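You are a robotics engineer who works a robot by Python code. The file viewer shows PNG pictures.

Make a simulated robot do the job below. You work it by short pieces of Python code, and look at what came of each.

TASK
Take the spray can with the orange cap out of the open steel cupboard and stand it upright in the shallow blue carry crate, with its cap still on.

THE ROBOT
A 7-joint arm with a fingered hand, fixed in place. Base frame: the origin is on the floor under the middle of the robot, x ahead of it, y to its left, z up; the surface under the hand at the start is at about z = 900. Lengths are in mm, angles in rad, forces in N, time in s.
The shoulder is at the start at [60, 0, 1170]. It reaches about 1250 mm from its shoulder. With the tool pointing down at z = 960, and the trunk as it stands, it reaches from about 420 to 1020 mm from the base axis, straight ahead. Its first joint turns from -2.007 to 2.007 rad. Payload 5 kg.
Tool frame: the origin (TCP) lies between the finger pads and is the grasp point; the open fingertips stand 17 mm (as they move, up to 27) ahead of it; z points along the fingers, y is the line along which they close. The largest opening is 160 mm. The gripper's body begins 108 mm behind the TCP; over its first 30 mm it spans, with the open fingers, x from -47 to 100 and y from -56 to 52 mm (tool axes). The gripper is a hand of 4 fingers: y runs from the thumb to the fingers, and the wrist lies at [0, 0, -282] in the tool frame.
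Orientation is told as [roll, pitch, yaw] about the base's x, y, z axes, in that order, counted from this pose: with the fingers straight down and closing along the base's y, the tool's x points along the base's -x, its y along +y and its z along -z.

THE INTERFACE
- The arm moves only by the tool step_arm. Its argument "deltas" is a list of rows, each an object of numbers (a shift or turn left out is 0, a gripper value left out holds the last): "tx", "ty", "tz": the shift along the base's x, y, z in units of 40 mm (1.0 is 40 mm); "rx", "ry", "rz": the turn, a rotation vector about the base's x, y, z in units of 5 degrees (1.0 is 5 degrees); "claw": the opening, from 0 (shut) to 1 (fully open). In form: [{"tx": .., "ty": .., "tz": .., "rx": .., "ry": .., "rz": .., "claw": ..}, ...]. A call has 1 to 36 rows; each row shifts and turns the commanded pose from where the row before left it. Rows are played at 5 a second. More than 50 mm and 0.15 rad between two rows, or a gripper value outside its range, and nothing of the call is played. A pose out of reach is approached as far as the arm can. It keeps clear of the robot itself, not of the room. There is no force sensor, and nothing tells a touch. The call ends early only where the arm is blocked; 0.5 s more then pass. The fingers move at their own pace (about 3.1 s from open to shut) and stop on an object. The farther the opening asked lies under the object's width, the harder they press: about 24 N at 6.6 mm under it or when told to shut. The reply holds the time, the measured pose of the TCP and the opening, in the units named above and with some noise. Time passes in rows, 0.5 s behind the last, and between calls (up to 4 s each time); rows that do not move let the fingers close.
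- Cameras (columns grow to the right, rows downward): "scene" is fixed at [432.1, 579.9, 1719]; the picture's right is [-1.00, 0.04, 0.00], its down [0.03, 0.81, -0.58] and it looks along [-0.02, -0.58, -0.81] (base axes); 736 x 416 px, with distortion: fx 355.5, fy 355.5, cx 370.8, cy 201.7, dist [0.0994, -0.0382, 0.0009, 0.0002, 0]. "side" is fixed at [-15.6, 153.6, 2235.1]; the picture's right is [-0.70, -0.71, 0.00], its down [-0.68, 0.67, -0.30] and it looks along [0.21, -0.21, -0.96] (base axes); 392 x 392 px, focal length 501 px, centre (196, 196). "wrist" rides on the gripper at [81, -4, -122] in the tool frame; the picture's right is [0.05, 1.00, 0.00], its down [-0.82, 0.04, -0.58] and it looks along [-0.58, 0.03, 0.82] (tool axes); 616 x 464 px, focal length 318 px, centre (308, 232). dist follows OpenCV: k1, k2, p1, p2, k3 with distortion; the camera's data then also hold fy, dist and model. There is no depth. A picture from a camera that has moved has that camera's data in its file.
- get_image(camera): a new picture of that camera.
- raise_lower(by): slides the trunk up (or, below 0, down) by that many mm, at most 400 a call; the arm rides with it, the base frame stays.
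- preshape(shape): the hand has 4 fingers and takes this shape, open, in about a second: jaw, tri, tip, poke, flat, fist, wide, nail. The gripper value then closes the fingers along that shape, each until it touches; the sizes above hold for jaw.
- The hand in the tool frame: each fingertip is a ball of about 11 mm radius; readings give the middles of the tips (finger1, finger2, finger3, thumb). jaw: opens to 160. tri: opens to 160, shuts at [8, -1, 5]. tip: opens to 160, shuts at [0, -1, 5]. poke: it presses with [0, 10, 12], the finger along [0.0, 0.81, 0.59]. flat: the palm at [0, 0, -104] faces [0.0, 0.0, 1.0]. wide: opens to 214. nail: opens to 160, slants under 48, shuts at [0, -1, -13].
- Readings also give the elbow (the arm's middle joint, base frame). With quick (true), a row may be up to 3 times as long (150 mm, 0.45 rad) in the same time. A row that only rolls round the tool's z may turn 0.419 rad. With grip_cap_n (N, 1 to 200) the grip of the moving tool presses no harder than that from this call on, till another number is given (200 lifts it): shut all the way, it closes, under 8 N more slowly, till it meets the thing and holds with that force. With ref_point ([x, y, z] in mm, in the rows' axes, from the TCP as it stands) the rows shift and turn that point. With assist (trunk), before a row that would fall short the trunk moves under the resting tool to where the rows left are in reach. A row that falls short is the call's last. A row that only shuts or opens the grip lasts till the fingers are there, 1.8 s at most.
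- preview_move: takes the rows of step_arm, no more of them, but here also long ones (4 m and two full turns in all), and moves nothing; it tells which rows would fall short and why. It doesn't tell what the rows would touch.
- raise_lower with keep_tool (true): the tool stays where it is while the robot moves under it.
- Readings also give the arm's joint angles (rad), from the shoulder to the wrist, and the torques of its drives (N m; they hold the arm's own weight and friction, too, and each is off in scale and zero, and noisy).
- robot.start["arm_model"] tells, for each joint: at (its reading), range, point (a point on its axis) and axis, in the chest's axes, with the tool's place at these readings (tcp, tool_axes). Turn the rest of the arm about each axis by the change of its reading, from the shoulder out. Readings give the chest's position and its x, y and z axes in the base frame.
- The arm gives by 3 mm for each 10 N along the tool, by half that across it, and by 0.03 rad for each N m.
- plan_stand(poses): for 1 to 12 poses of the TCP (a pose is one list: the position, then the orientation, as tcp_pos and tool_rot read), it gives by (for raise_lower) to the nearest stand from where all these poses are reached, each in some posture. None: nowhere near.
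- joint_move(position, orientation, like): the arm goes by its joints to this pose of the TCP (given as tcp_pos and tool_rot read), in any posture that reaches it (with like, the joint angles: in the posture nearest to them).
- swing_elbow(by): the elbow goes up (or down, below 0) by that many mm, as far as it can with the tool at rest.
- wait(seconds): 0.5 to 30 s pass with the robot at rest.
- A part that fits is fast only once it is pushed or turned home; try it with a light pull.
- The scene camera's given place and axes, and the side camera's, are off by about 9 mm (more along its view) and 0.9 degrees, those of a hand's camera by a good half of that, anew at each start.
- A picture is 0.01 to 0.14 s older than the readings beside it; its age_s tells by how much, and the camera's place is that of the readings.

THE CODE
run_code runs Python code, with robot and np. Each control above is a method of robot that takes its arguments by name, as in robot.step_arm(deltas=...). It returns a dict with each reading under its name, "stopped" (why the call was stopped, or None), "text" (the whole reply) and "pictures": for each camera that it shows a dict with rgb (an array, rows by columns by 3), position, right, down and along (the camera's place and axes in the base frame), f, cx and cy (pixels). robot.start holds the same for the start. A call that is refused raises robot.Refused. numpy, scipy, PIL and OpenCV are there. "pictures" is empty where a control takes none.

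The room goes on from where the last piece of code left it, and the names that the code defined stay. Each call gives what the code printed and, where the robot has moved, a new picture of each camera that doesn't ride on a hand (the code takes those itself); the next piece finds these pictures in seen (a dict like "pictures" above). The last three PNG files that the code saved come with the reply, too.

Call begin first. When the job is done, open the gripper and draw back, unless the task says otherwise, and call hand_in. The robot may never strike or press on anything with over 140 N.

Request:
begin()

```text
The code runs in /workdir/runs/start0.
time_s: 0.0
tcp_pos: [574.5, 30.8, 1111.6]
tool_rot: [-0.001, -0.001, 0.001]
gripper_width: 159.8
shape: jaw
fingertips: [[30.3, 90.3, 7.1], [0.1, 90.0, 7.1], [-30.4, 89.2, 7.9], [0.3, -91.5, 4.6]]
joint angles: [0.464, 0.215, 0.588, 2.079, -0.152, 0.888, -1.363]
joint torques: [1.25, -20.72, 1.66, -12.99, 0.14, -0.13, -0.1]
elbow: [197.7, -40.7, 1649.0]
trunk travel left (down, up): [-525.0, 465.0]
chest position: [0.6, 0.7, 1168.6]
chest axes: [[1.0, 0.0, -0.0001], [0.0, 1.0, -0.0001], [0.0001, 0.0001, 1.0]]
at 0 s; pictures: scene, side
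```

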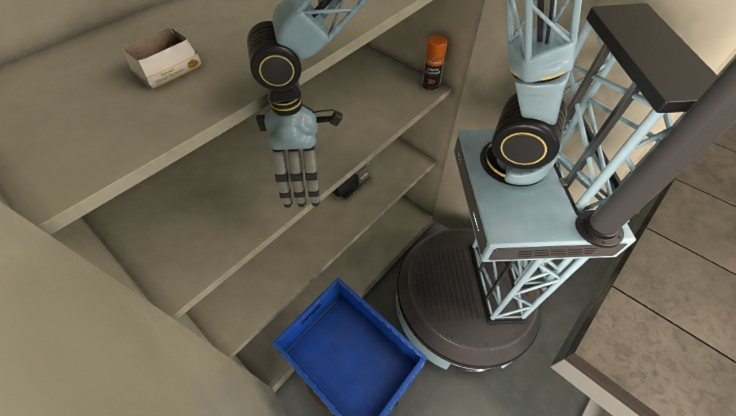

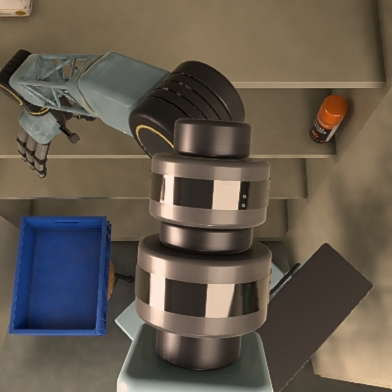

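```python
from PIL import Image
import numpy as np, cv2
print(robot.start.keys())
print(robot.start['arm_model'])
for k,v in robot.start['pictures'].items():
    print(k,{a:b for a,b in v.items() if a!='rgb'})
def save(p,name,s=2):
    im=Image.fromarray(p['rgb'].astype(np.uint8))
    im=im.resize((im.width*s,im.height*s),Image.LANCZOS); im.save(name)
save(robot.start['pictures']['scene'],'scene.png',2)
save(robot.start['pictures']['side'],'side.png',3)
r=robot.get_image(camera='wrist')
print(r['text'])
w=r['pictures']['wrist']
print({a:b for a,b in w.items() if a!='rgb'})
save(w,'wrist.png',2)
```

```text
dict_keys(['stopped', 'text', 'time_s', 'tcp_pos', 'tool_rot', 'gripper_width', 'shape', 'fingertips', 'joint angles', 'joint torques', 'elbow', 'trunk travel left (down, up)', 'chest position', 'chest axes', 'pictures', 'arm_model'])
{'at': [0.46443, 0.21398, 0.58748, 2.07956, -0.15115, 0.88907, -1.3631], 'range': [[-1.95477, 1.95477], [-0.31416, 2.70526], [-2.56563, 2.56563], [0.03491, 2.56563], [-2.86234, 2.86234], [-2.00713, 2.00713], [-3.00197, 3.00197]], 'point': [[59.9, -0.1, -99.9], [59.9, -0.1, 0.1], [88.3, -14.3, 146.4], [196.8, -41.9, 480.3], [336.5, -19.0, 420.5], [574.5, 31.4, 223.0], [574.4, 31.5, 153.0]], 'axis': [[0.0001, 0.0001, -1.0], [0.4479, 0.8941, 0.0001], [0.1897, -0.0951, 0.9772], [-0.1114, 0.9868, 0.1177], [0.7595, 0.1609, -0.6303], [-0.2067, 0.9784, 0.0008], [-0.0004, 0.0007, -1.0]], 'slides': [False, False, False, False, False, False, False], 'tcp': [574.4, 31.7, -58.7], 'tool_axes': [[-1.0, -0.0004, 0.0004], [-0.0004, 1.0, 0.0007], [-0.0004, 0.0007, -1.0]]}
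scene {'position': array([ 432.1,  579.9, 1719. ]), 'right': array([-0.9991,  0.042 ,  0.    ]), 'down': array([ 0.0342,  0.8135, -0.5805]), 'along': array([-0.0244, -0.58  , -0.8143]), 'f': 355.5, 'cx': 370.8, 'cy': 201.7, 'fy': 355.5, 'dist': array([ 0.0994, -0.0382,  0.0009,  0.0002,  0.    ]), 'model': 'radial', 'age_s': 0.05}
wrist {'position': array([ 494.1,   26.5, 1234.9]), 'right': array([-5.050e-02,  9.987e-01, -8.000e-04]), 'down': array([0.8158, 0.0417, 0.5768]), 'along': array([ 0.5762,  0.0285, -0.8168]), 'f': 318.1, 'cx': 308.0, 'cy': 232.0, 'age_s': 0.05}
side {'position': array([ -15.6,  153.6, 2235.1]), 'right': array([-0.7025, -0.7117,  0.    ]), 'down': array([-0.6799,  0.6711, -0.2956]), 'along': array([ 0.2104, -0.2077, -0.9553]), 'f': 501.2, 'cx': 196.0, 'cy': 196.0, 'age_s': 0.077}
taken
{'position': array([ 494.1,   26.5, 1234.9]), 'right': array([-5.050e-02,  9.987e-01, -8.000e-04]), 'down': array([0.8158, 0.0417, 0.5768]), 'along': array([ 0.5762,  0.0285, -0.8168]), 'f': 318.1, 'cx': 308.0, 'cy': 232.0, 'age_s': 0.05}
at 0 s; pictures: scene.png, side.png, wrist.png
```

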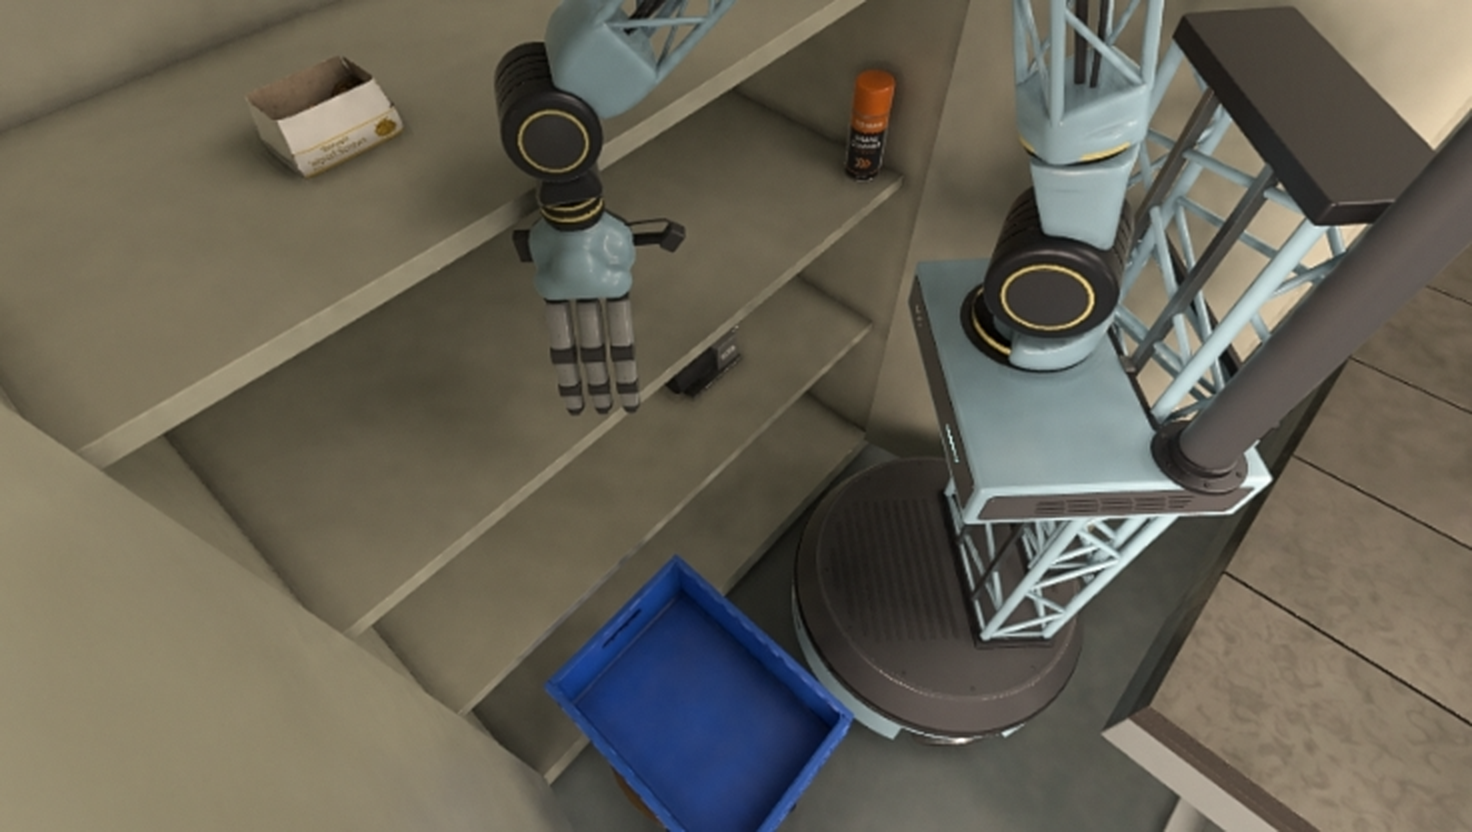

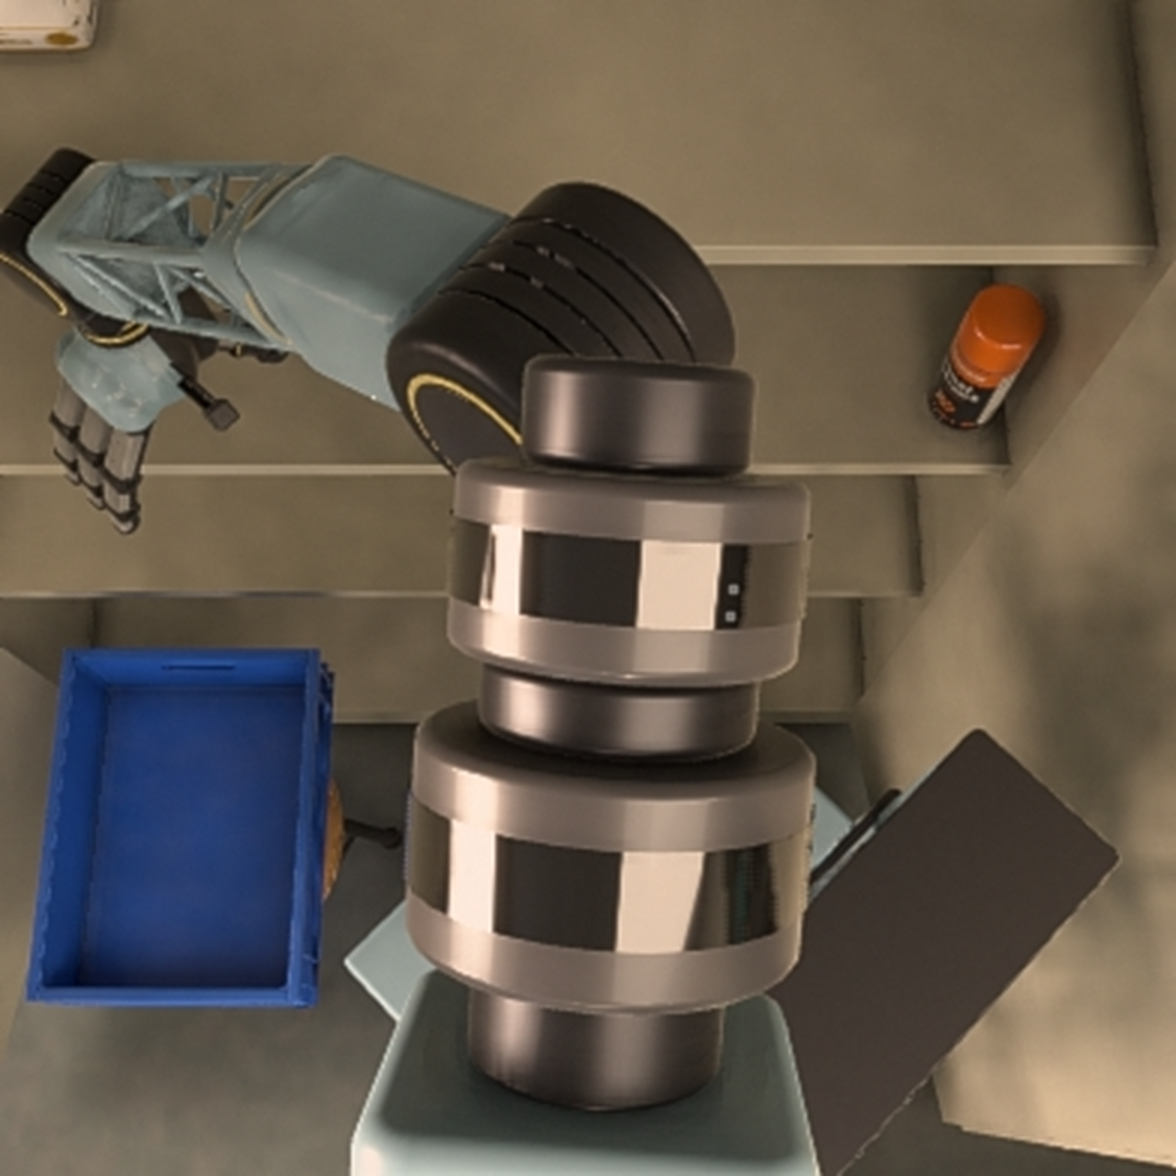

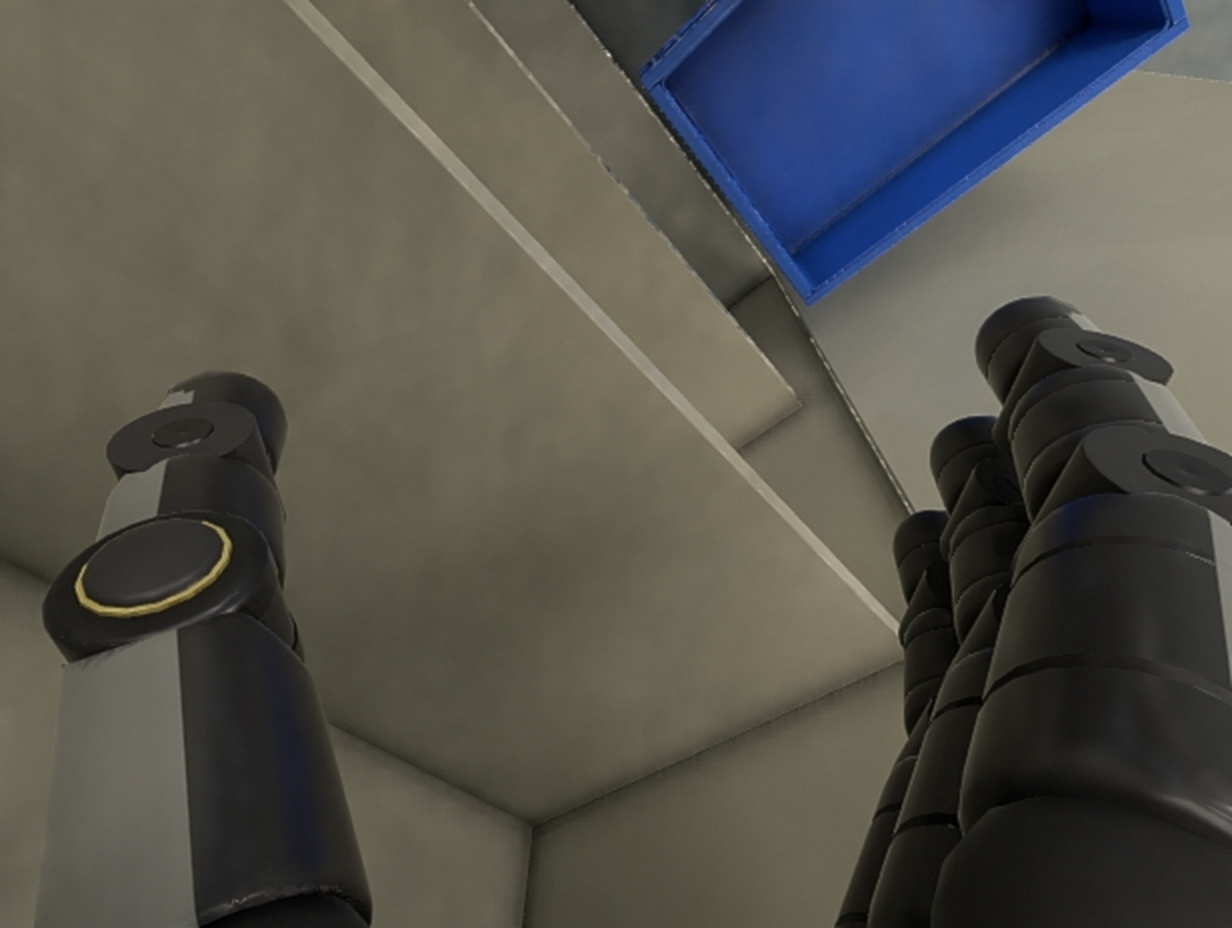

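```python
from scipy.spatial.transform import Rotation as Rot
def ray(p,u,v):
    fy=p.get('fy',p['f'])
    if 'dist' in p and p['dist'] is not None:
        K=np.array([[p['f'],0,p['cx']],[0,fy,p['cy']],[0,0,1.]])
        x,y=cv2.undistortPoints(np.array([[[u,v]]],float),K,np.array(p['dist'],float))[0,0]
    else:
        x=(u-p['cx'])/p['f']; y=(v-p['cy'])/fy
    d=np.array(p['along'])+x*np.array(p['right'])+y*np.array(p['down'])
    return np.array(p['position'],float), d/np.linalg.norm(d)
def tri(*rays):
    A=np.zeros((3,3));b=np.zeros(3)
    for o,d in rays:
        M=np.eye(3)-np.outer(d,d);A+=M;b+=M@o
    X=np.linalg.solve(A,b)
    return X.round(1),[round(float(np.linalg.norm(np.cross(X-o,d))),1) for o,d in rays]
def onz(r,z):
    o,d=r; return (o+d*(z-o[2])/d[2]).round(1)
def proj(p,X):
    X=np.atleast_2d(X)-p['position']
    c=np.stack([X@p['right'],X@p['down'],X@p['along']],1)
    x=c[:,0]/c[:,2];y=c[:,1]/c[:,2]
    if 'dist' in p:
        k1,k2,p1,p2,k3=p['dist'];r2=x*x+y*y;f=1+k1*r2+k2*r2*r2+k3*r2**3
        x,y=x*f+2*p1*x*y+p2*(r2+2*x*x), y*f+p1*(r2+2*y*y)+2*p2*x*y
    return np.stack([p['cx']+p['f']*x,p['cy']+p.get('fy',p['f'])*y],1)
S0=robot.start['pictures']['scene'];D0=robot.start['pictures']['side'];W0=w
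sc=lambda u,v:ray(S0,u/2,v/2); sd=lambda u,v:ray(D0,u/3,v/3); wr=lambda u,v:ray(W0,u/2,v/2)
print('cap',tri(sc(876,80),sd(1008,310)))
print('base',tri(sc(862,170),sd(963,405)))
print('mid shelf right corner',tri(sc(902,177),sd(1008,465)))
print('low shelf right corner',tri(sc(872,322),sd(922,592)))
print('crate',tri(sc(676,557),sd(320,650),wr(640,75)))
print('crate',tri(sc(547,686),sd(65,650),wr(810,303)))
print('crate',tri(sc(852,716),sd(315,1003)))
print('crate',tri(sd(28,1000),wr(1187,25)))
print('crate floor',tri(sc(680,590),sd(305,690)), tri(sc(575,700),sd(108,685),wr(790,252)))
print('box',tri(sc(402,128),sd(92,45)))
for z in (880,900,920):
  print(z,[onz(sc(*q),z) for q in [(902,177),(350,630),(165,432),(735,92)]],[onz(sd(*q),z) for q in [(1008,465),(0,465)]],[onz(wr(*q),z) for q in [(285,0),(895,635),(533,826)]])
for z in (1250,1280,1310,1340):
  print(z,[onz(sc(*q),z) for q in [(840,0),(80,450)]],[onz(sd(*q),z) for q in [(1153,247),(700,247)]])
```

```text
cap (array([ 165.4, -539.7, 1055.5]), [2.5, 2.5])
base (array([ 160. , -534.1,  884.1]), [2.6, 2.6])
mid shelf right corner (array([  87.6, -520.7,  876.4]), [1.6, 1.6])
low shelf right corner (array([  82.8, -514. ,  486.2]), [2.8, 2.8])
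crate (array([534.1,  54.5, 509.5]), [6.1, 4.4, 7.4])
crate (array([737.6, 266.3, 532.2]), [12.2, 6.5, 15.3])
crate (array([241.4, 328.1, 495.5]), [6.7, 6.7])
crate (array([468.9, 561.2, 502.3]), [7.4, 7.4])
crate floor (array([521.4, 101.7, 474.1]), [1.9, 1.9]) (array([714.3, 263.4, 420.7]), [11.7, 7.4, 14.7])
box (array([ 749.3,  -86.7, 1283.7]), [4.7, 4.7])
880 [array([  90.1, -517.4,  880. ]), array([870.6, 282.9, 880. ]), array([1186.3,   -3.7,  880. ]), array([ 387.5, -805. ,  880. ])] [array([  86. , -517.9,  880. ]), array([771.4, 176.5, 880. ])] [array([ 496.2, -123.1,  880. ]), array([908.6, 282.5, 880. ]), array([1254.8,  -30.2,  880. ])]
900 [array([  98.3, -491.3,  900. ]), array([860.1, 290. , 900. ]), array([1168.3,   10.2,  900. ]), array([ 388.6, -772. ,  900. ])] [array([  84.5, -508. ,  900. ]), array([759.7, 176.1, 900. ])] [array([ 496.1, -114.7,  900. ]), array([885.3, 268.1, 900. ]), array([1211.9,  -27. ,  900. ])]
920 [array([ 106.4, -465.1,  920. ]), array([849.7, 297.1, 920. ]), array([1150.3,   24.2,  920. ]), array([ 389.6, -739. ,  920. ])] [array([  83. , -498.1,  920. ]), array([748.1, 175.8, 920. ])] [array([ 496. , -106.3,  920. ]), array([861.9, 253.7, 920. ]), array([1169. ,  -23.8,  920. ])]
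1250 [array([ 263.1, -393.2, 1250. ]), array([ 906.5,  267. , 1250. ])] [array([  96. , -542.1, 1250. ]), array([ 330.7, -304.3, 1250. ])]
1280 [array([ 273.9, -330.9, 1280. ]), array([ 876.1,  287. , 1280. ])] [array([  92.6, -520.9, 1280. ]), array([ 320.2, -290.4, 1280. ])]
1310 [array([ 284.7, -268.7, 1310. ]), array([ 845.8,  307.1, 1310. ])] [array([  89.2, -499.7, 1310. ]), array([ 309.6, -276.4, 1310. ])]
1340 [array([ 295.5, -206.4, 1340. ]), array([ 815.4,  327.1, 1340. ])] [array([  85.8, -478.6, 1340. ]), array([ 299.1, -262.5, 1340. ])]
at 0 s; pictures: none, as the robot has not moved
```

```python
from scipy.optimize import least_squares
np.set_printoptions(suppress=True,precision=3,linewidth=160)
AM=robot.start['arm_model']
R0=np.diag([-1.,1,-1])
def R_of(rpy): return Rot.from_euler('xyz',rpy).as_matrix()@R0
def rpy_of(R): return Rot.from_matrix(R@R0.T).as_euler('xyz')
def R_az(az,t,roll=0):
    az,t=np.radians([az,t])
    z=np.array([np.cos(az)*np.cos(t),np.sin(az)*np.cos(t),-np.sin(t)])
    x=np.array([np.cos(az)*np.sin(t),np.sin(az)*np.sin(t),np.cos(t)])
    return np.stack([x,np.cross(z,x),z],1)@Rot.from_euler('z',roll,degrees=True).as_matrix()
def fk(q,cz):
    R=np.eye(3);t=np.zeros(3);pts=[]
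    for i in range(7):
        p=np.array(AM['point'][i]);a=np.array(AM['axis'][i]);a=a/np.linalg.norm(a)
        pts.append(R@p+t)
        Ri=Rot.from_rotvec(a*(q[i]-AM['at'][i])).as_matrix()
        t=t+R@(p-Ri@p);R=R@Ri
    c=np.array([0,0,cz])
    return R@np.array(AM['tcp'])+t+c, R@np.array(AM['tool_axes']).T, np.array(pts)+c
O=np.array([90.,-520.,0]);U=np.array([0.7025,0.7117,0]);N=np.array([0.7117,-0.7025,0]);Z=np.array([0,0,1.])
def cup(X): X=np.array(X)-O; return np.stack([X@U,X@N,X@Z],-1).round(1)
def unc(u,n,z): return O+u*U+n*N+z*Z
last=robot.start
def state(r):
    global last; last=r
    print('t',r['time_s'],'stopped',r['stopped'],'tcp',r['tcp_pos'],'cup',cup(r['tcp_pos']),'rot',r['tool_rot'],'w',r['gripper_width'])
    print(' q',r['joint angles'],'elbow cup',cup(r['elbow']),'chest z',r['chest position'][2],'tau',r['joint torques'])
def rows_to(p1,R1,p0=None,Rs=None,step=25,ang=0.08,claw=None):
    if p0 is None: p0=np.array(last['tcp_pos']); Rs=R_of(last['tool_rot'])
    if R1 is None: R1=Rs
    d=np.array(p1)-p0; rv=Rot.from_matrix(R1@Rs.T).as_rotvec()
    n=int(max(1,np.ceil(np.linalg.norm(d)/step),np.ceil(np.linalg.norm(rv)/ang)))
    row=dict(zip(['tx','ty','tz'],map(float,d/n/40)));row.update(zip(['rx','ry','rz'],map(float,np.degrees(rv)/n/5)))
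    if claw is not None: row['claw']=claw
    return [dict(row) for _ in range(n)]
def go(p1,R1=None,**k):
    kw={a:k.pop(a) for a in ['grip_cap_n'] if a in k}
    rows=rows_to(p1,R1,**k)
    for i in range(0,len(rows),36):
        r=robot.step_arm(deltas=rows[i:i+36],**kw)
        if r['stopped']: print(r['text']);break
    state(r);return r
def wp(name='wrist.png',s=2):
    p=robot.get_image(camera='wrist')['pictures']['wrist'];save(p,name,s);return p
p,R,pts=fk(robot.start['joint angles'],1168.6);print(p,cup(pts))
print('door R bottom',cup(onz(sd(862,715),0)),cup(onz(sd(945,1120),0)),cup(onz(sd(1176,1170),0)))
print('door L bottom',cup(onz(sd(58,683),0)),cup(onz(sd(0,1090),0)))
print('tcp in scene',proj(S0,np.array([[574.5,122,1105],[544.5,122,1105],[604.5,122,1105]]))*2,'side',proj(D0,np.array([[574.5,122,1105],[544.5,122,1105],[604.5,122,1105]]))*3)
p1=np.array(last['tcp_pos'])-N*150
print(robot.preview_move(deltas=rows_to(p1,None))['text'])
```

```text
[ 574.955   32.105 1109.687] [[ 348.9 -386.7 1068.7]
 [ 348.9 -386.7 1168.7]
 [ 358.8 -356.3 1315. ]
 [ 415.5 -259.4 1648.8]
 [ 530.  -176.2 1588.9]
 [ 733.3  -42.6 1391.4]
 [ 733.3  -42.7 1321.4]]
door R bottom [-10.3 -58.3   0. ] [ -95.5 -637.7    0. ] [-411.9 -703.3    0. ]
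door L bottom [1214.1   -8.4    0. ] [1234.5 -597.8    0. ]
tcp in scene [[590.282 392.931]
 [618.659 391.987]
 [561.719 393.878]] side [[100.937 478.23 ]
 [124.703 503.127]
 [ 77.418 453.591]]
every row is in reach
fingertips at the last pose, as now bent (base frame): [[437.0, 227.0, 1104.0], [467.0, 227.0, 1104.0], [497.0, 227.0, 1104.0], [467.0, 45.0, 1107.0]]
at 0 s; pictures: scene, side
```

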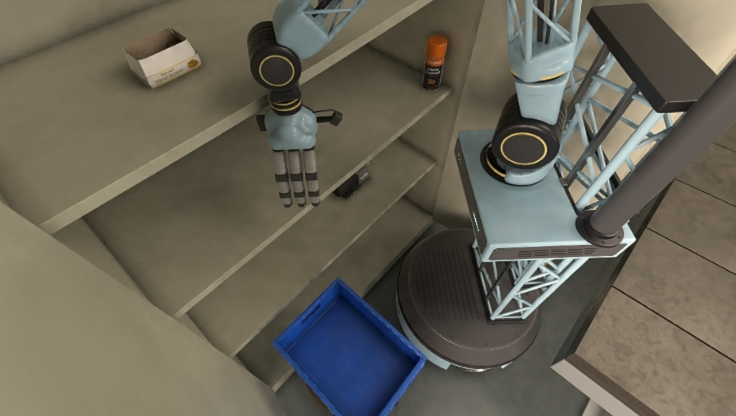

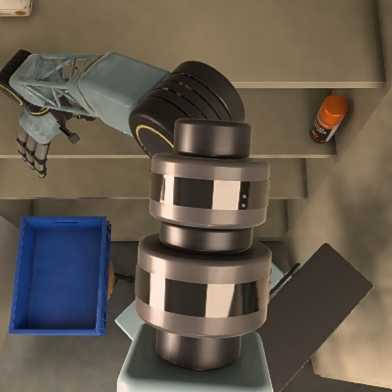

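```python
r=go(np.array(last['tcp_pos'])-N*130)
W1=wp()
```

```text
t 1.7 stopped None tcp [480.6, 124.3, 1110.0] cup [ 732.9 -174.6 1110. ] rot [-0.002, -0.003, 0.001] w 159.8
 q [0.365, 0.058, 0.668, 2.251, -0.049, 0.845, -1.234] elbow cup [ 399.9 -338.9 1666.4] chest z 1168.6 tau [1.23, -14.44, 0.11, -13.02, 0.04, -0.03, -0.04]
at 2 s; pictures: scene, side, wrist.png
```

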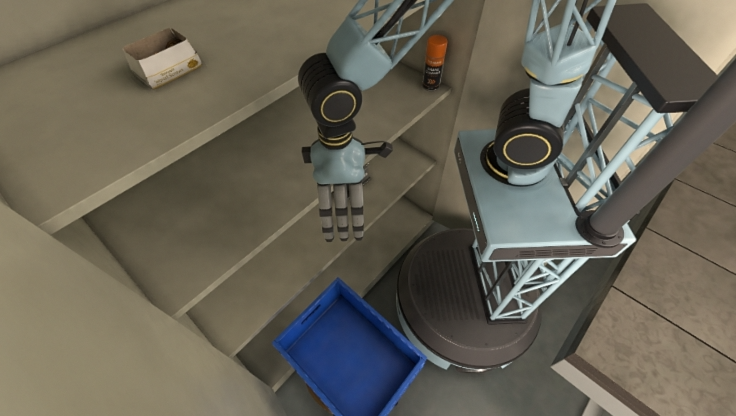

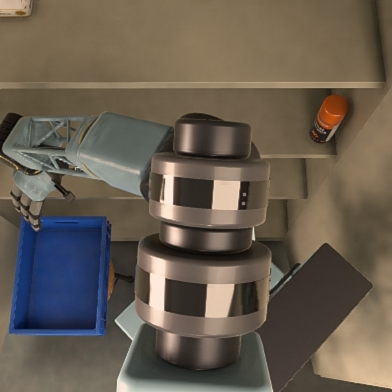

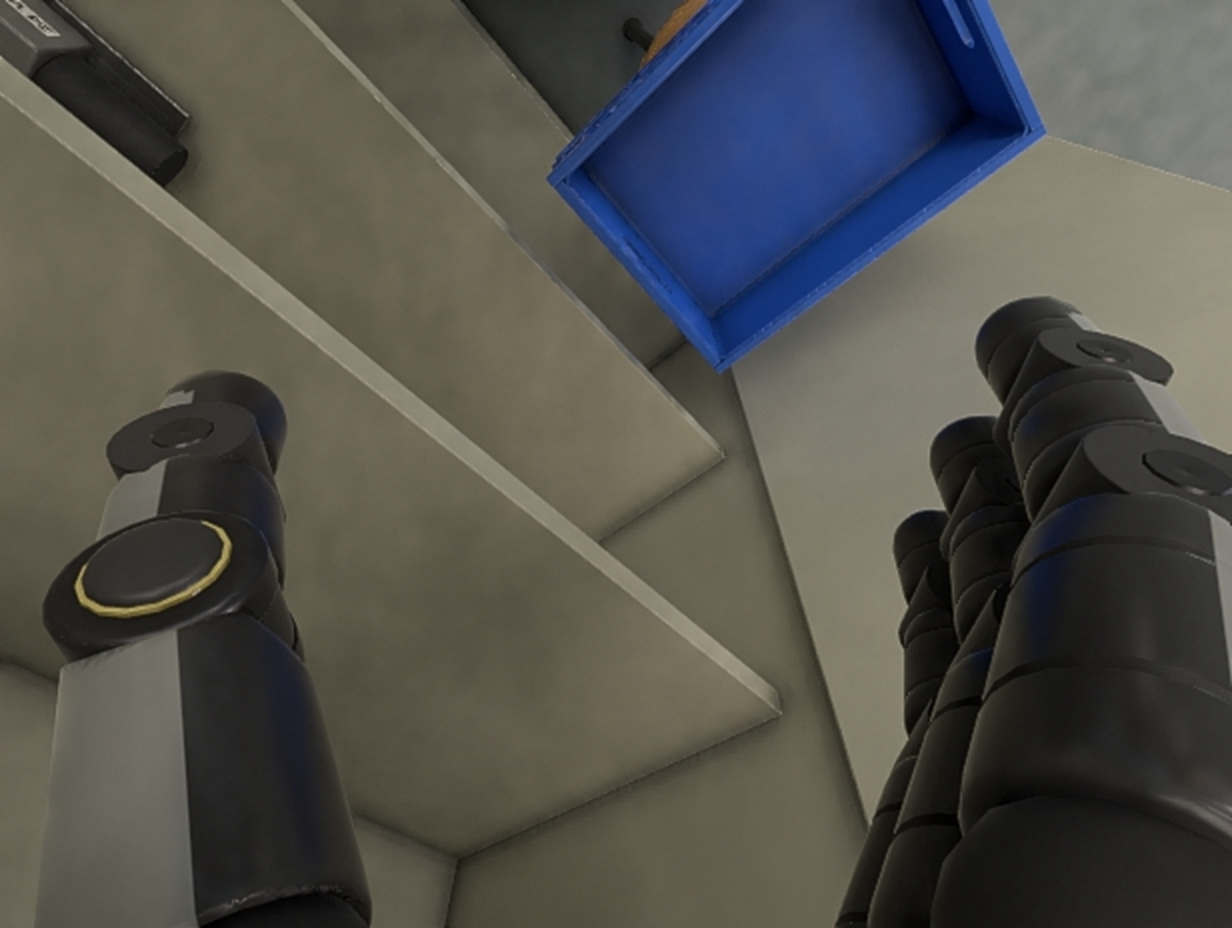

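```python
rng_=np.array(AM['range'])
def ik(p,R,cz,q0,q3=None,wreg=0.5):
    def f(q):
        P,RR,pts=fk(q,cz)
        e=[*(P-p),*(300*Rot.from_matrix(RR@R.T).as_rotvec()),*(wreg*(q-q0))]
        if q3 is not None: e.append(300*(q[2]-q3))
        return e
    s=least_squares(f,np.clip(q0,rng_[:,0]+1e-3,rng_[:,1]-1e-3),bounds=(rng_[:,0],rng_[:,1]))
    return s.x,np.linalg.norm(s.fun[:6])
def clear(q,cz):
    P,RR,pts=fk(q,cz)
    segs=[(pts[1],pts[3],70,70),(pts[3],pts[4],85,65),(pts[4],pts[5],65,50),(pts[5],P-RR[:,2]*108,55,55)]
    out=[]
    for a,b,r0,r1 in segs:
        m=1e9
        for s in np.linspace(0,1,15):
            c=cup(a+(b-a)*s);rad=r0+(r1-r0)*s
            for zt in (480,880,1280,1680):
                dz=max(0,c[2]-zt-10,zt-35-c[2]);dn=max(0,-c[1]-10)
                m=min(m,np.hypot(dz,dn)-rad)
            m=min(m,c[0]-rad)
        out.append(round(m))
    return out
can=np.array([163,-537,960.])
for az,t in [(-135,35),(-120,35)]:
  for cz in (700,800,900,1000,1170):
    for q3 in (-1.2,-0.6,0,0.6,1.2):
        q,e=ik(can,R_az(az,t),cz,np.array([0.9-q3,0.3,q3,2.0,-1.0,1.0,0.]),q3)
        print(az,t,cz,q3,round(e,1),q.round(2),cup(fk(q,cz)[2][3]),clear(q,cz))
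```

```text
-135 35 700 -1.2 60.7 [-0.15  0.07 -1.21  1.73 -0.82  1.32  3.  ] [ 365.  -324.2 1197. ] [248, 105, 7, 35]
-135 35 700 -0.6 60.0 [ 0.4  -0.06 -0.59  1.79 -0.89  1.33  3.  ] [ 328.8 -371.5 1200.5] [259, 149, 7, 24]
-135 35 700 0 2.0 [ 0.95 -0.08 -0.    1.92 -1.01  1.29 -3.  ] [ 348.3 -383.5 1201.2] [278, 161, 45, 70]
-135 35 700 0.6 8.8 [ 1.58 -0.09  0.6   1.93 -0.98  1.24 -3.  ] [ 372.2 -375.3 1200.5] [279, 154, 48, 72]
-135 35 700 1.2 44.9 [ 1.95  0.06  1.1   1.83 -1.06  1.46 -2.93] [ 319.3 -332.5 1197.4] [249, 111, 37, 68]
-135 35 800 -1.2 74.6 [-0.08  0.23 -1.25  1.87 -0.68  1.09  3.  ] [ 418.1 -272.  1282.9] [192, 57, -33, 33]
-135 35 800 -0.6 89.2 [ 0.47  0.   -0.6   1.91 -0.82  1.16  3.  ] [ 336.3 -345.2 1299.3] [265, 123, -34, 3]
-135 35 800 0 0.0 [ 0.95 -0.02 -0.    2.08 -1.07  1.17 -2.81] [ 343.3 -355.2 1300.2] [273, 132, 17, 68]
-135 35 800 0.6 0.0 [ 1.56 -0.03  0.6   2.08 -1.06  1.16 -2.82] [ 350.6 -353.8 1300.1] [274, 131, 16, 68]
-135 35 800 1.2 33.1 [ 1.95  0.12  1.12  2.04 -1.15  1.37 -2.7 ] [ 292.5 -320.8 1293.6] [222, 96, 10, 66]
-135 35 900 -1.2 71.0 [-0.04  0.46 -1.31  2.03 -0.49  0.8   3.  ] [ 491.3 -197.2 1341.6] [124, 0, -60, 43]
-135 35 900 -0.6 113.4 [ 0.53  0.1  -0.62  2.01 -0.74  0.97  3.  ] [ 345.4 -298.3 1393.3] [232, 99, -55, -13]
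-135 35 900 0 0.0 [ 0.95  0.08  0.    2.21 -1.17  1.07 -2.58] [ 334.3 -303.2 1394. ] [237, 96, -15, 68]
-135 35 900 0.6 0.0 [ 1.52  0.1   0.6   2.21 -1.21  1.12 -2.55] [ 309.  -307.2 1393.2] [239, 98, -14, 68]
-135 35 900 1.2 17.4 [ 1.95  0.27  1.16  2.19 -1.31  1.35 -2.46] [ 226.9 -292.8 1377. ] [157, 80, -16, 70]
-135 35 1000 -1.2 44.4 [-0.05  0.76 -1.34  2.2  -0.24  0.47  3.  ] [ 578.  -118.4 1355.9] [57, -51, -63, 56]
-135 35 1000 -0.6 130.8 [ 0.55  0.26 -0.67  2.08 -0.63  0.76  3.  ] [ 358.9 -224.8 1474.2] [193, 87, -55, -21]
-135 35 1000 0 0.0 [ 0.95  0.24  0.    2.29 -1.31  0.99 -2.31] [ 321.3 -229.  1474.9] [196, 69, -45, 68]
-135 35 1000 0.6 0.0 [ 1.49  0.28  0.6   2.29 -1.38  1.14 -2.27] [ 254.  -239.3 1469.5] [184, 73, -41, 68]
-135 35 1000 1.2 1.7 [ 1.95  0.52  1.2   2.29 -1.51  1.46 -2.23] [ 121.5 -248.2 1424.7] [52, 36, -35, 69]
-135 35 1170 -1.2 0.0 [-0.03  1.15 -1.2   2.33  0.42  0.15  2.72] [ 654.6  -36.8 1357.7] [3, -66, -65, 68]
-135 35 1170 -0.6 0.0 [ 0.43  0.69 -0.6   2.33  1.71 -0.59  1.26] [ 445.3  -54.7 1532.8] [51, 36, -59, 68]
-135 35 1170 0 0.0 [ 0.95  0.59 -0.    2.33 -1.58  0.94 -1.85] [ 294.9  -77.8 1561. ] [38, 23, -58, 68]
-135 35 1170 0.6 0.0 [ 1.48  0.69  0.6   2.33 -1.69  1.29 -1.87] [ 145.5 -106.9 1532.7] [76, 53, -59, 68]
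-135 35 1170 1.2 0.0 [ 1.93  1.15  1.2   2.33 -1.91  1.9  -2.01] [ -57.4 -161.1 1357.7] [-127, -142, -43, 68]
-120 35 700 -1.2 63.4 [-0.3  -0.21 -1.15  1.83 -1.07  1.33  3.  ] [ 251.9 -393.6 1191.7] [182, 167, 22, 36]
-120 35 700 -0.6 32.5 [ 0.33 -0.23 -0.59  1.96 -1.03  1.17  3.  ] [ 294.1 -445.9 1194.6] [224, 208, 39, 42]
-120 35 700 0 30.8 [ 0.95 -0.19 -0.01  2.08 -1.13  1.05 -3.  ] [ 357.  -436.9 1198.6] [279, 216, 86, 58]
-120 35 700 0.6 43.4 [ 1.62 -0.2   0.59  2.09 -1.07  0.95 -3.  ] [ 411.8 -411.  1196.6] [279, 195, 91, 50]
-120 35 700 1.2 74.3 [ 1.95 -0.06  1.05  1.95 -1.07  1.2  -3.  ] [ 371.8 -355.6 1199.7] [279, 136, 61, 51]
-120 35 800 -1.2 77.5 [-0.16 -0.05 -1.19  1.98 -0.94  1.04  3.  ] [ 319.7 -358.3 1299.5] [250, 135, -12, 26]
-120 35 800 -0.6 61.8 [ 0.44 -0.16 -0.58  2.07 -0.98  0.98  3.  ] [ 312.1 -419.5 1298.7] [242, 196, 6, 18]
-120 35 800 0 0.0 [ 1.   -0.14 -0.    2.2  -1.15  0.93 -2.95] [ 354.2 -411.2 1300.5] [279, 189, 48, 68]
-120 35 800 0.6 1.3 [ 1.66 -0.17  0.6   2.2  -1.06  0.83 -3.  ] [ 401.4 -398.2 1298.3] [279, 180, 47, 70]
-120 35 800 1.2 55.5 [ 1.95 -0.02  1.06  2.14 -1.18  1.1  -2.81] [ 352.9 -347.4 1299.6] [268, 126, 34, 57]
-120 35 900 -1.2 81.4 [-0.07  0.22 -1.26  2.11 -0.76  0.7   3.  ] [ 411.3 -276.5 1384.9] [211, 79, -43, 29]
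-120 35 900 -0.6 89.0 [ 0.53 -0.05 -0.59  2.17 -0.92  0.78  3.  ] [ 328.1 -370.2 1400.5] [258, 166, -27, -5]
-120 35 900 0 0.0 [ 1.   -0.02 -0.    2.33 -1.34  0.85 -2.64] [ 341.9 -355.3 1400.1] [272, 150, 25, 68]
-120 35 900 0.6 0.0 [ 1.6  -0.03  0.6   2.33 -1.33  0.83 -2.65] [ 349.1 -353.7 1400.1] [279, 149, 25, 68]
-120 35 900 1.2 38.5 [ 1.95  0.13  1.11  2.3  -1.4   1.11 -2.52] [ 284.1 -317.7 1392.2] [214, 110, 13, 61]
-120 35 1000 -1.2 0.0 [-0.08  0.36 -1.2   2.42  1.68 -0.49  0.83] [ 464.7 -233.  1462.8] [196, 80, -10, 68]
-120 35 1000 -0.6 113.4 [ 0.59  0.11 -0.62  2.22 -0.84  0.57  3.  ] [ 341.5 -291.8 1492.1] [245, 143, -53, -23]
-120 35 1000 0 0.0 [ 1.    0.15 -0.    2.42 -1.58  0.82 -2.29] [ 323.5 -271.6 1487.1] [230, 112, -4, 68]
-120 35 1000 0.6 0.0 [ 1.56  0.18  0.6   2.42 -1.61  0.92 -2.29] [ 278.7 -280.7 1484.8] [209, 116, -1, 68]
-120 35 1000 1.2 21.4 [ 1.95  0.41  1.15  2.4  -1.65  1.26 -2.27] [ 166.2 -267.7 1451.3] [96, 81, -5, 69]
-120 35 1170 -1.2 4.8 [-0.01  1.08 -1.18  2.46 -0.05 -0.2   3.  ] [ 638.5  -43.1 1391.8] [34, -47, -63, 65]
-120 35 1170 -0.6 0.0 [ 0.45  0.65 -0.6   2.46  1.13 -0.59  1.62] [ 431.4  -66.4 1546.5] [44, 29, -59, 68]
-120 35 1170 0 0.0 [ 1.    0.55 -0.    2.46 -1.95  0.91 -1.72] [ 284.7  -95.4 1572.7] [42, 27, -55, 68]
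-120 35 1170 0.6 0.0 [ 1.54  0.65  0.6   2.46 -1.97  1.22 -1.87] [ 139.3 -130.6 1546.4] [69, 54, -44, 68]
-120 35 1170 1.2 13.4 [ 1.95  1.09  1.17  2.44 -2.07  1.79 -2.11] [ -52.  -176.4 1385. ] [-122, -137, -24, 69]
at 2 s; pictures: none, as the robot has not moved
```

```python
r=robot.raise_lower(by=-180);state(r)
W2=wp('w2.png')
r=robot.raise_lower(by=-170);state(r)
W3=wp('w3.png')
```

```text
t 4.5 stopped None tcp [481.2, 123.8, 931.7] cup [ 733.  -173.9  931.7] rot [0.001, -0.001, 0.001] w 159.8
 q [0.356, 0.058, 0.658, 2.25, -0.045, 0.846, -1.239] elbow cup [ 400.2 -339.6 1487.2] chest z 990.2 tau [0.95, -14.43, 1.15, -12.81, -0.04, -0.21, -0.1]
t 7.1 stopped None tcp [481.6, 122.3, 762.8] cup [ 732.2 -172.5  762.8] rot [0.001, -0.001, 0.001] w 159.8
 q [0.386, 0.059, 0.688, 2.25, -0.049, 0.846, -1.237] elbow cup [ 399.7 -340.  1317.6] chest z 820.3 tau [0.76, -13.74, 0.68, -12.86, -0.02, -0.17, -0.07]
at 7 s; pictures: scene, side, w2.png, w3.png
```

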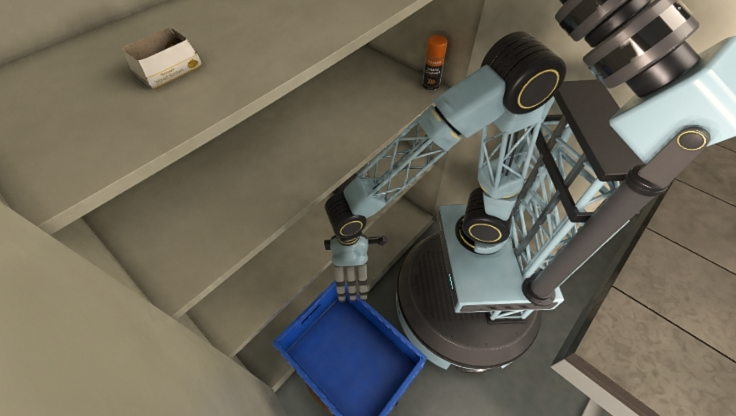

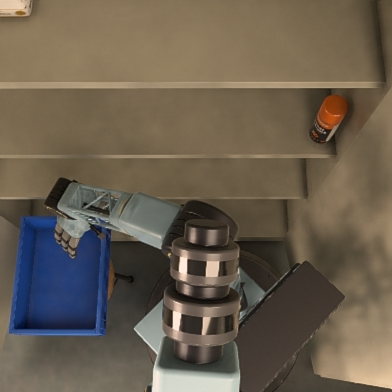

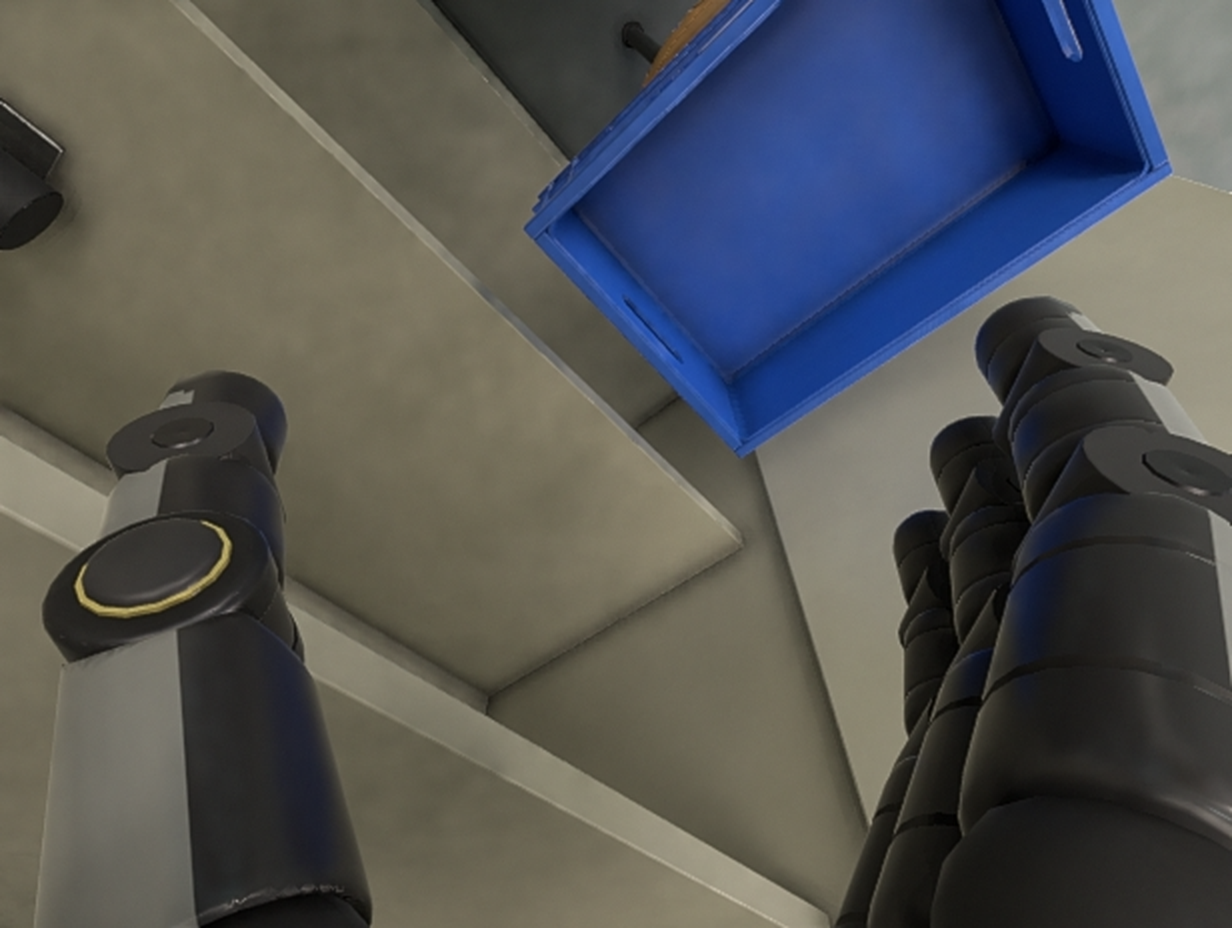

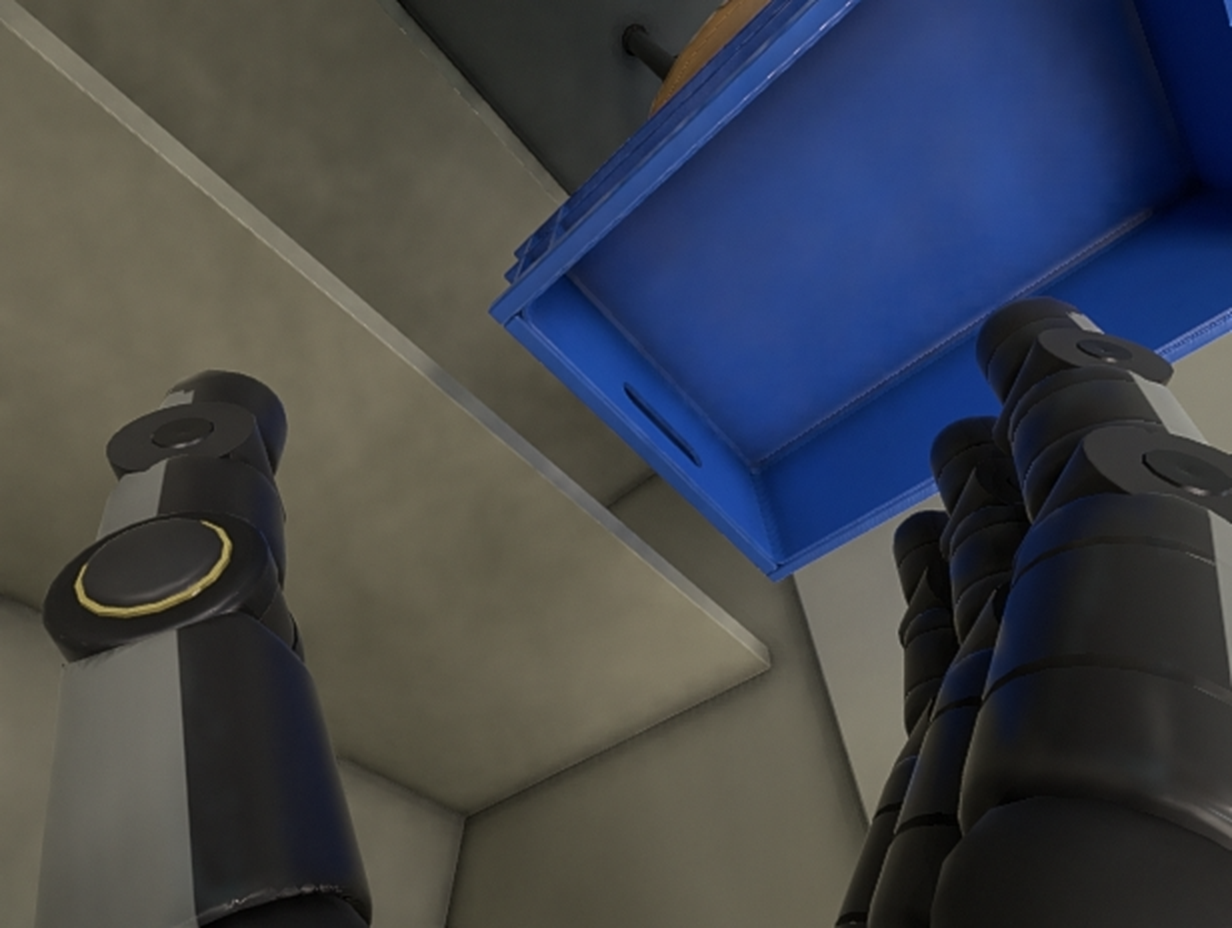

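```python
h=lambda P,u,v:ray(P,u/2,v/2)
def T(name,*rs):
    X,e=tri(*rs);print(name,X,cup(X),e);return X
T('rimA',h(W0,640,75),h(W1,547,179),h(W2,524,229),h(W3,489,312))
T('rimB',h(W0,810,304),h(W1,721,373),h(W2,741,457),h(W3,775,582))
T('rimC',h(W0,1189,25),h(W1,1046,131),h(W2,1172,171))
T('floorB',h(W0,792,254),h(W1,712,316),h(W2,729,380),h(W3,757,470))
T('floorC',h(W0,1088,22),h(W1,975,115),h(W2,1060,143),h(W3,1197,183))
T('lowshelf L',h(W0,801,404),h(W1,724,455),h(W2,743,543),h(W3,770,667))
T('lowshelf back',h(W2,487,697),h(W3,466,816))
T('mid back',h(W0,533,826),h(W1,458,858))
def Rg(az,t): return R_az(az,t,180)
def simpath(wps,q,cz,n=6):
    P,R,_=fk(q,cz)
    for p1,R1 in wps:
        rv=Rot.from_matrix(R1@R.T).as_rotvec()
        for s in np.linspace(0,1,n+1)[1:]:
            Rs=Rot.from_rotvec(rv*s).as_matrix()@R
            q,e=ik(P+(p1-P)*s,Rs,cz,q)
            pts=fk(q,cz)[2]
            print(round(e,1),q.round(2),cup(P+(p1-P)*s),'wr',cup(pts[5]),'el',cup(pts[3]),clear(q,cz))
        print('--');P,R=p1,R1
wps=[(unc(733,-175,830),Rg(-65,90)),(unc(700,-175,830),Rg(-135,90)),(unc(520,-150,900),Rg(-135,55)),(unc(260,-90,965),Rg(-128,35)),(unc(200,40,965),Rg(-128,35)),(unc(45,65,965),Rg(-128,35))]
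simpath(wps,np.array(last['joint angles']),820,4)
```

```text
rimA [541.2  54.  543.8] [725.5 -82.1 543.8] [4.3, 2.1, 0.9, 1.4]
rimB [753.3 262.2 535.9] [1022.7  -77.4  535.9] [1.4, 2.4, 0.4, 1.6]
rimC [475.3 544.  535.7] [1027.9 -473.2  535.7] [0.4, 0.4, 0.4]
floorB [730.5 263.8 417.8] [1007.8  -94.8  417.8] [1.8, 1.6, 1.1, 1.4]
floorC [476.2 531.9 407.4] [1019.9 -464.1  407.4] [2.3, 1.5, 1.0, 1.4]
lowshelf L [900.5 293.5 500.6] [1148.3    5.3  500.6] [2.5, 2.4, 2.3, 2.4]
lowshelf back [1227.1  -25.9  491. ] [1150.5  462.2  491. ] [0.3, 0.3]
mid back [1254.4  -30.5  879.4] [1166.4  484.8  879.4] [0.8, 0.8]
0.0 [ 0.38  0.03  0.68  2.23 -0.02  0.89 -0.98] [ 732.9 -172.9  778.9] wr [ 732.7 -172.8 1060.6] el [ 392.5 -352.3 1318.1] [273, 211, 177, 108]
0.0 [ 0.39  0.    0.67  2.21 -0.    0.93 -0.72] [ 733.  -173.6  795.9] wr [ 732.8 -173.6 1077.6] el [ 387.2 -364.5 1319.2] [279, 220, 174, 109]
0.0 [ 0.4  -0.02  0.67  2.19  0.02  0.97 -0.45] [ 733.  -174.3  813. ] wr [ 732.9 -174.3 1094.7] el [ 382.3 -375.8 1319.9] [279, 228, 169, 112]
0.0 [ 0.41 -0.05  0.68  2.17  0.03  1.01 -0.19] [ 733. -175.  830.] wr [ 733.  -175.  1111.7] el [ 378.  -386.5 1320.3] [279, 237, 162, 117]
--
0.0 [ 0.43 -0.06  0.68  2.18  0.05  1.01  0.1 ] [ 724.8 -175.   830. ] wr [ 724.8 -175.  1111.7] el [ 375.  -394.8 1320.4] [279, 242, 162, 117]
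0.0 [ 0.46 -0.08  0.69  2.2   0.06  1.01  0.37] [ 716.5 -175.   830. ] wr [ 716.6 -175.  1111.7] el [ 372.4 -403.5 1320.3] [279, 248, 162, 117]
0.0 [ 0.49 -0.1   0.71  2.21  0.08  1.01  0.65] [ 708.3 -175.   830. ] wr [ 708.3 -175.  1111.7] el [ 370.3 -412.8 1320. ] [279, 255, 162, 117]
0.0 [ 0.53 -0.12  0.72  2.23  0.1   1.01  0.92] [ 700. -175.  830.] wr [ 700.1 -175.  1111.7] el [ 369.  -422.9 1319.5] [279, 261, 162, 117]
--
0.0 [ 0.55 -0.14  0.72  2.2   0.    1.17  0.94] [ 655.  -168.8  847.5] wr [ 698.  -168.4 1125.9] el [ 368.  -429.4 1319. ] [279, 264, 148, 116]
0.0 [ 0.57 -0.15  0.72  2.19 -0.09  1.31  0.95] [ 610.  -162.5  865. ] wr [ 694.8 -161.9 1133.6] el [ 368.  -432.5 1318.7] [279, 264, 138, 116]
0.0 [ 0.59 -0.15  0.71  2.19 -0.19  1.43  0.95] [ 565.  -156.3  882.5] wr [ 689.7 -155.4 1135.1] el [ 368.5 -433.6 1318.6] [279, 263, 132, 116]
0.0 [ 0.6  -0.15  0.71  2.2  -0.29  1.54  0.94] [ 520. -150.  900.] wr [ 681.7 -148.9 1130.7] el [ 369.  -433.9 1318.5] [279, 260, 130, 116]
--
0.0 [ 0.64 -0.22  0.62  2.26 -0.39  1.55  0.8 ] [ 455.  -135.   916.2] wr [ 636.1 -140.2 1132. ] el [ 363.  -466.3 1314.6] [279, 278, 122, 112]
0.0 [ 0.67 -0.28  0.54  2.31 -0.51  1.53  0.68] [ 390.  -120.   932.5] wr [ 588.9 -131.9 1131.6] el [ 359.8 -492.5 1309.7] [279, 275, 116, 110]
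0.0 [ 0.6  -0.31  0.36  2.36 -0.67  1.52  0.61] [ 325.  -105.   948.8] wr [ 540.  -124.1 1129.8] el [ 342.9 -503.3 1307.4] [273, 258, 112, 107]
5.4 [ 0.3  -0.31 -0.    2.39 -0.87  1.56  0.61] [260. -90. 965.] wr [ 492.3 -110.5 1123.5] el [ 296.6 -487.1 1308.2] [227, 212, 108, 103]
--
0.0 [ 0.32 -0.28 -0.05  2.36 -0.92  1.5   0.58] [245.  -57.5 965. ] wr [ 474.3  -84.1 1126.5] el [ 304.4 -472.8 1311.7] [234, 219, 90, 85]
0.0 [ 0.35 -0.23 -0.09  2.31 -0.96  1.45  0.55] [230. -25. 965.] wr [ 459.3  -51.6 1126.5] el [ 316.1 -448.8 1316.2] [246, 231, 72, 71]
0.0 [ 0.38 -0.17 -0.13  2.26 -0.99  1.4   0.52] [215.    7.5 965. ] wr [ 444.3  -19.1 1126.5] el [ 327.1 -423.2 1319.4] [257, 205, 54, 64]
0.0 [ 0.4  -0.11 -0.17  2.21 -1.01  1.36  0.5 ] [200.  40. 965.] wr [ 429.3   13.4 1126.5] el [ 337.3 -396.5 1320.9] [267, 176, 36, 64]
--
0.0 [ 0.44 -0.11 -0.22  2.21 -1.05  1.29  0.45] [161.3  46.3 965. ] wr [ 390.5   19.6 1126.5] el [ 335.4 -396.8 1320.9] [265, 174, 33, 64]
0.0 [ 0.48 -0.11 -0.27  2.2  -1.08  1.22  0.41] [122.5  52.5 965. ] wr [ 351.8   25.9 1126.5] el [ 334.6 -393.8 1320.9] [265, 170, 30, 64]
0.0 [ 0.52 -0.09 -0.32  2.18 -1.12  1.16  0.37] [ 83.8  58.8 965. ] wr [ 313.    32.1 1126.5] el [ 334.6 -387.3 1321. ] [265, 163, 27, 64]
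0.0 [ 0.57 -0.07 -0.37  2.16 -1.14  1.08  0.33] [ 45.  65. 965.] wr [ 274.2   38.4 1126.5] el [ 334.9 -377.3 1320.9] [265, 155, 23, 64]
--
at 7 s; pictures: none, as the robot has not moved
```

```python
r=go(unc(760,-165,800),Rg(-65,90),ang=0.12)
W4=wp('w4.png')
r=go(unc(760,-160,800),Rg(-135,90),ang=0.12)
W5=wp('w5.png')
```

```text
t 9.5 stopped None tcp [506.1, 138.0, 799.1] cup [ 760.6 -166.1  799.1] rot [-0.003, -0.001, -1.139] w 159.8
 q [0.291, 0.065, 0.614, 2.145, -0.049, 0.946, -0.08] elbow cup [ 401.9 -338.2 1315.6] chest z 820.3 tau [0.92, -14.63, 0.64, -13.6, -0.17, -0.27, -0.16]
t 12.2 stopped None tcp [511.5, 134.6, 799.7] cup [ 762.  -159.9  799.7] rot [0.0, 0.0, -2.356] w 159.8
 q [0.218, 0.065, 0.525, 2.138, -0.04, 0.948, 1.117] elbow cup [ 406.5 -342.1 1315.7] chest z 820.3 tau [0.64, -17.06, 0.52, -14.5, -0.04, -0.04, -0.14]
at 12 s; pictures: scene, side, w4.png, w5.png
```

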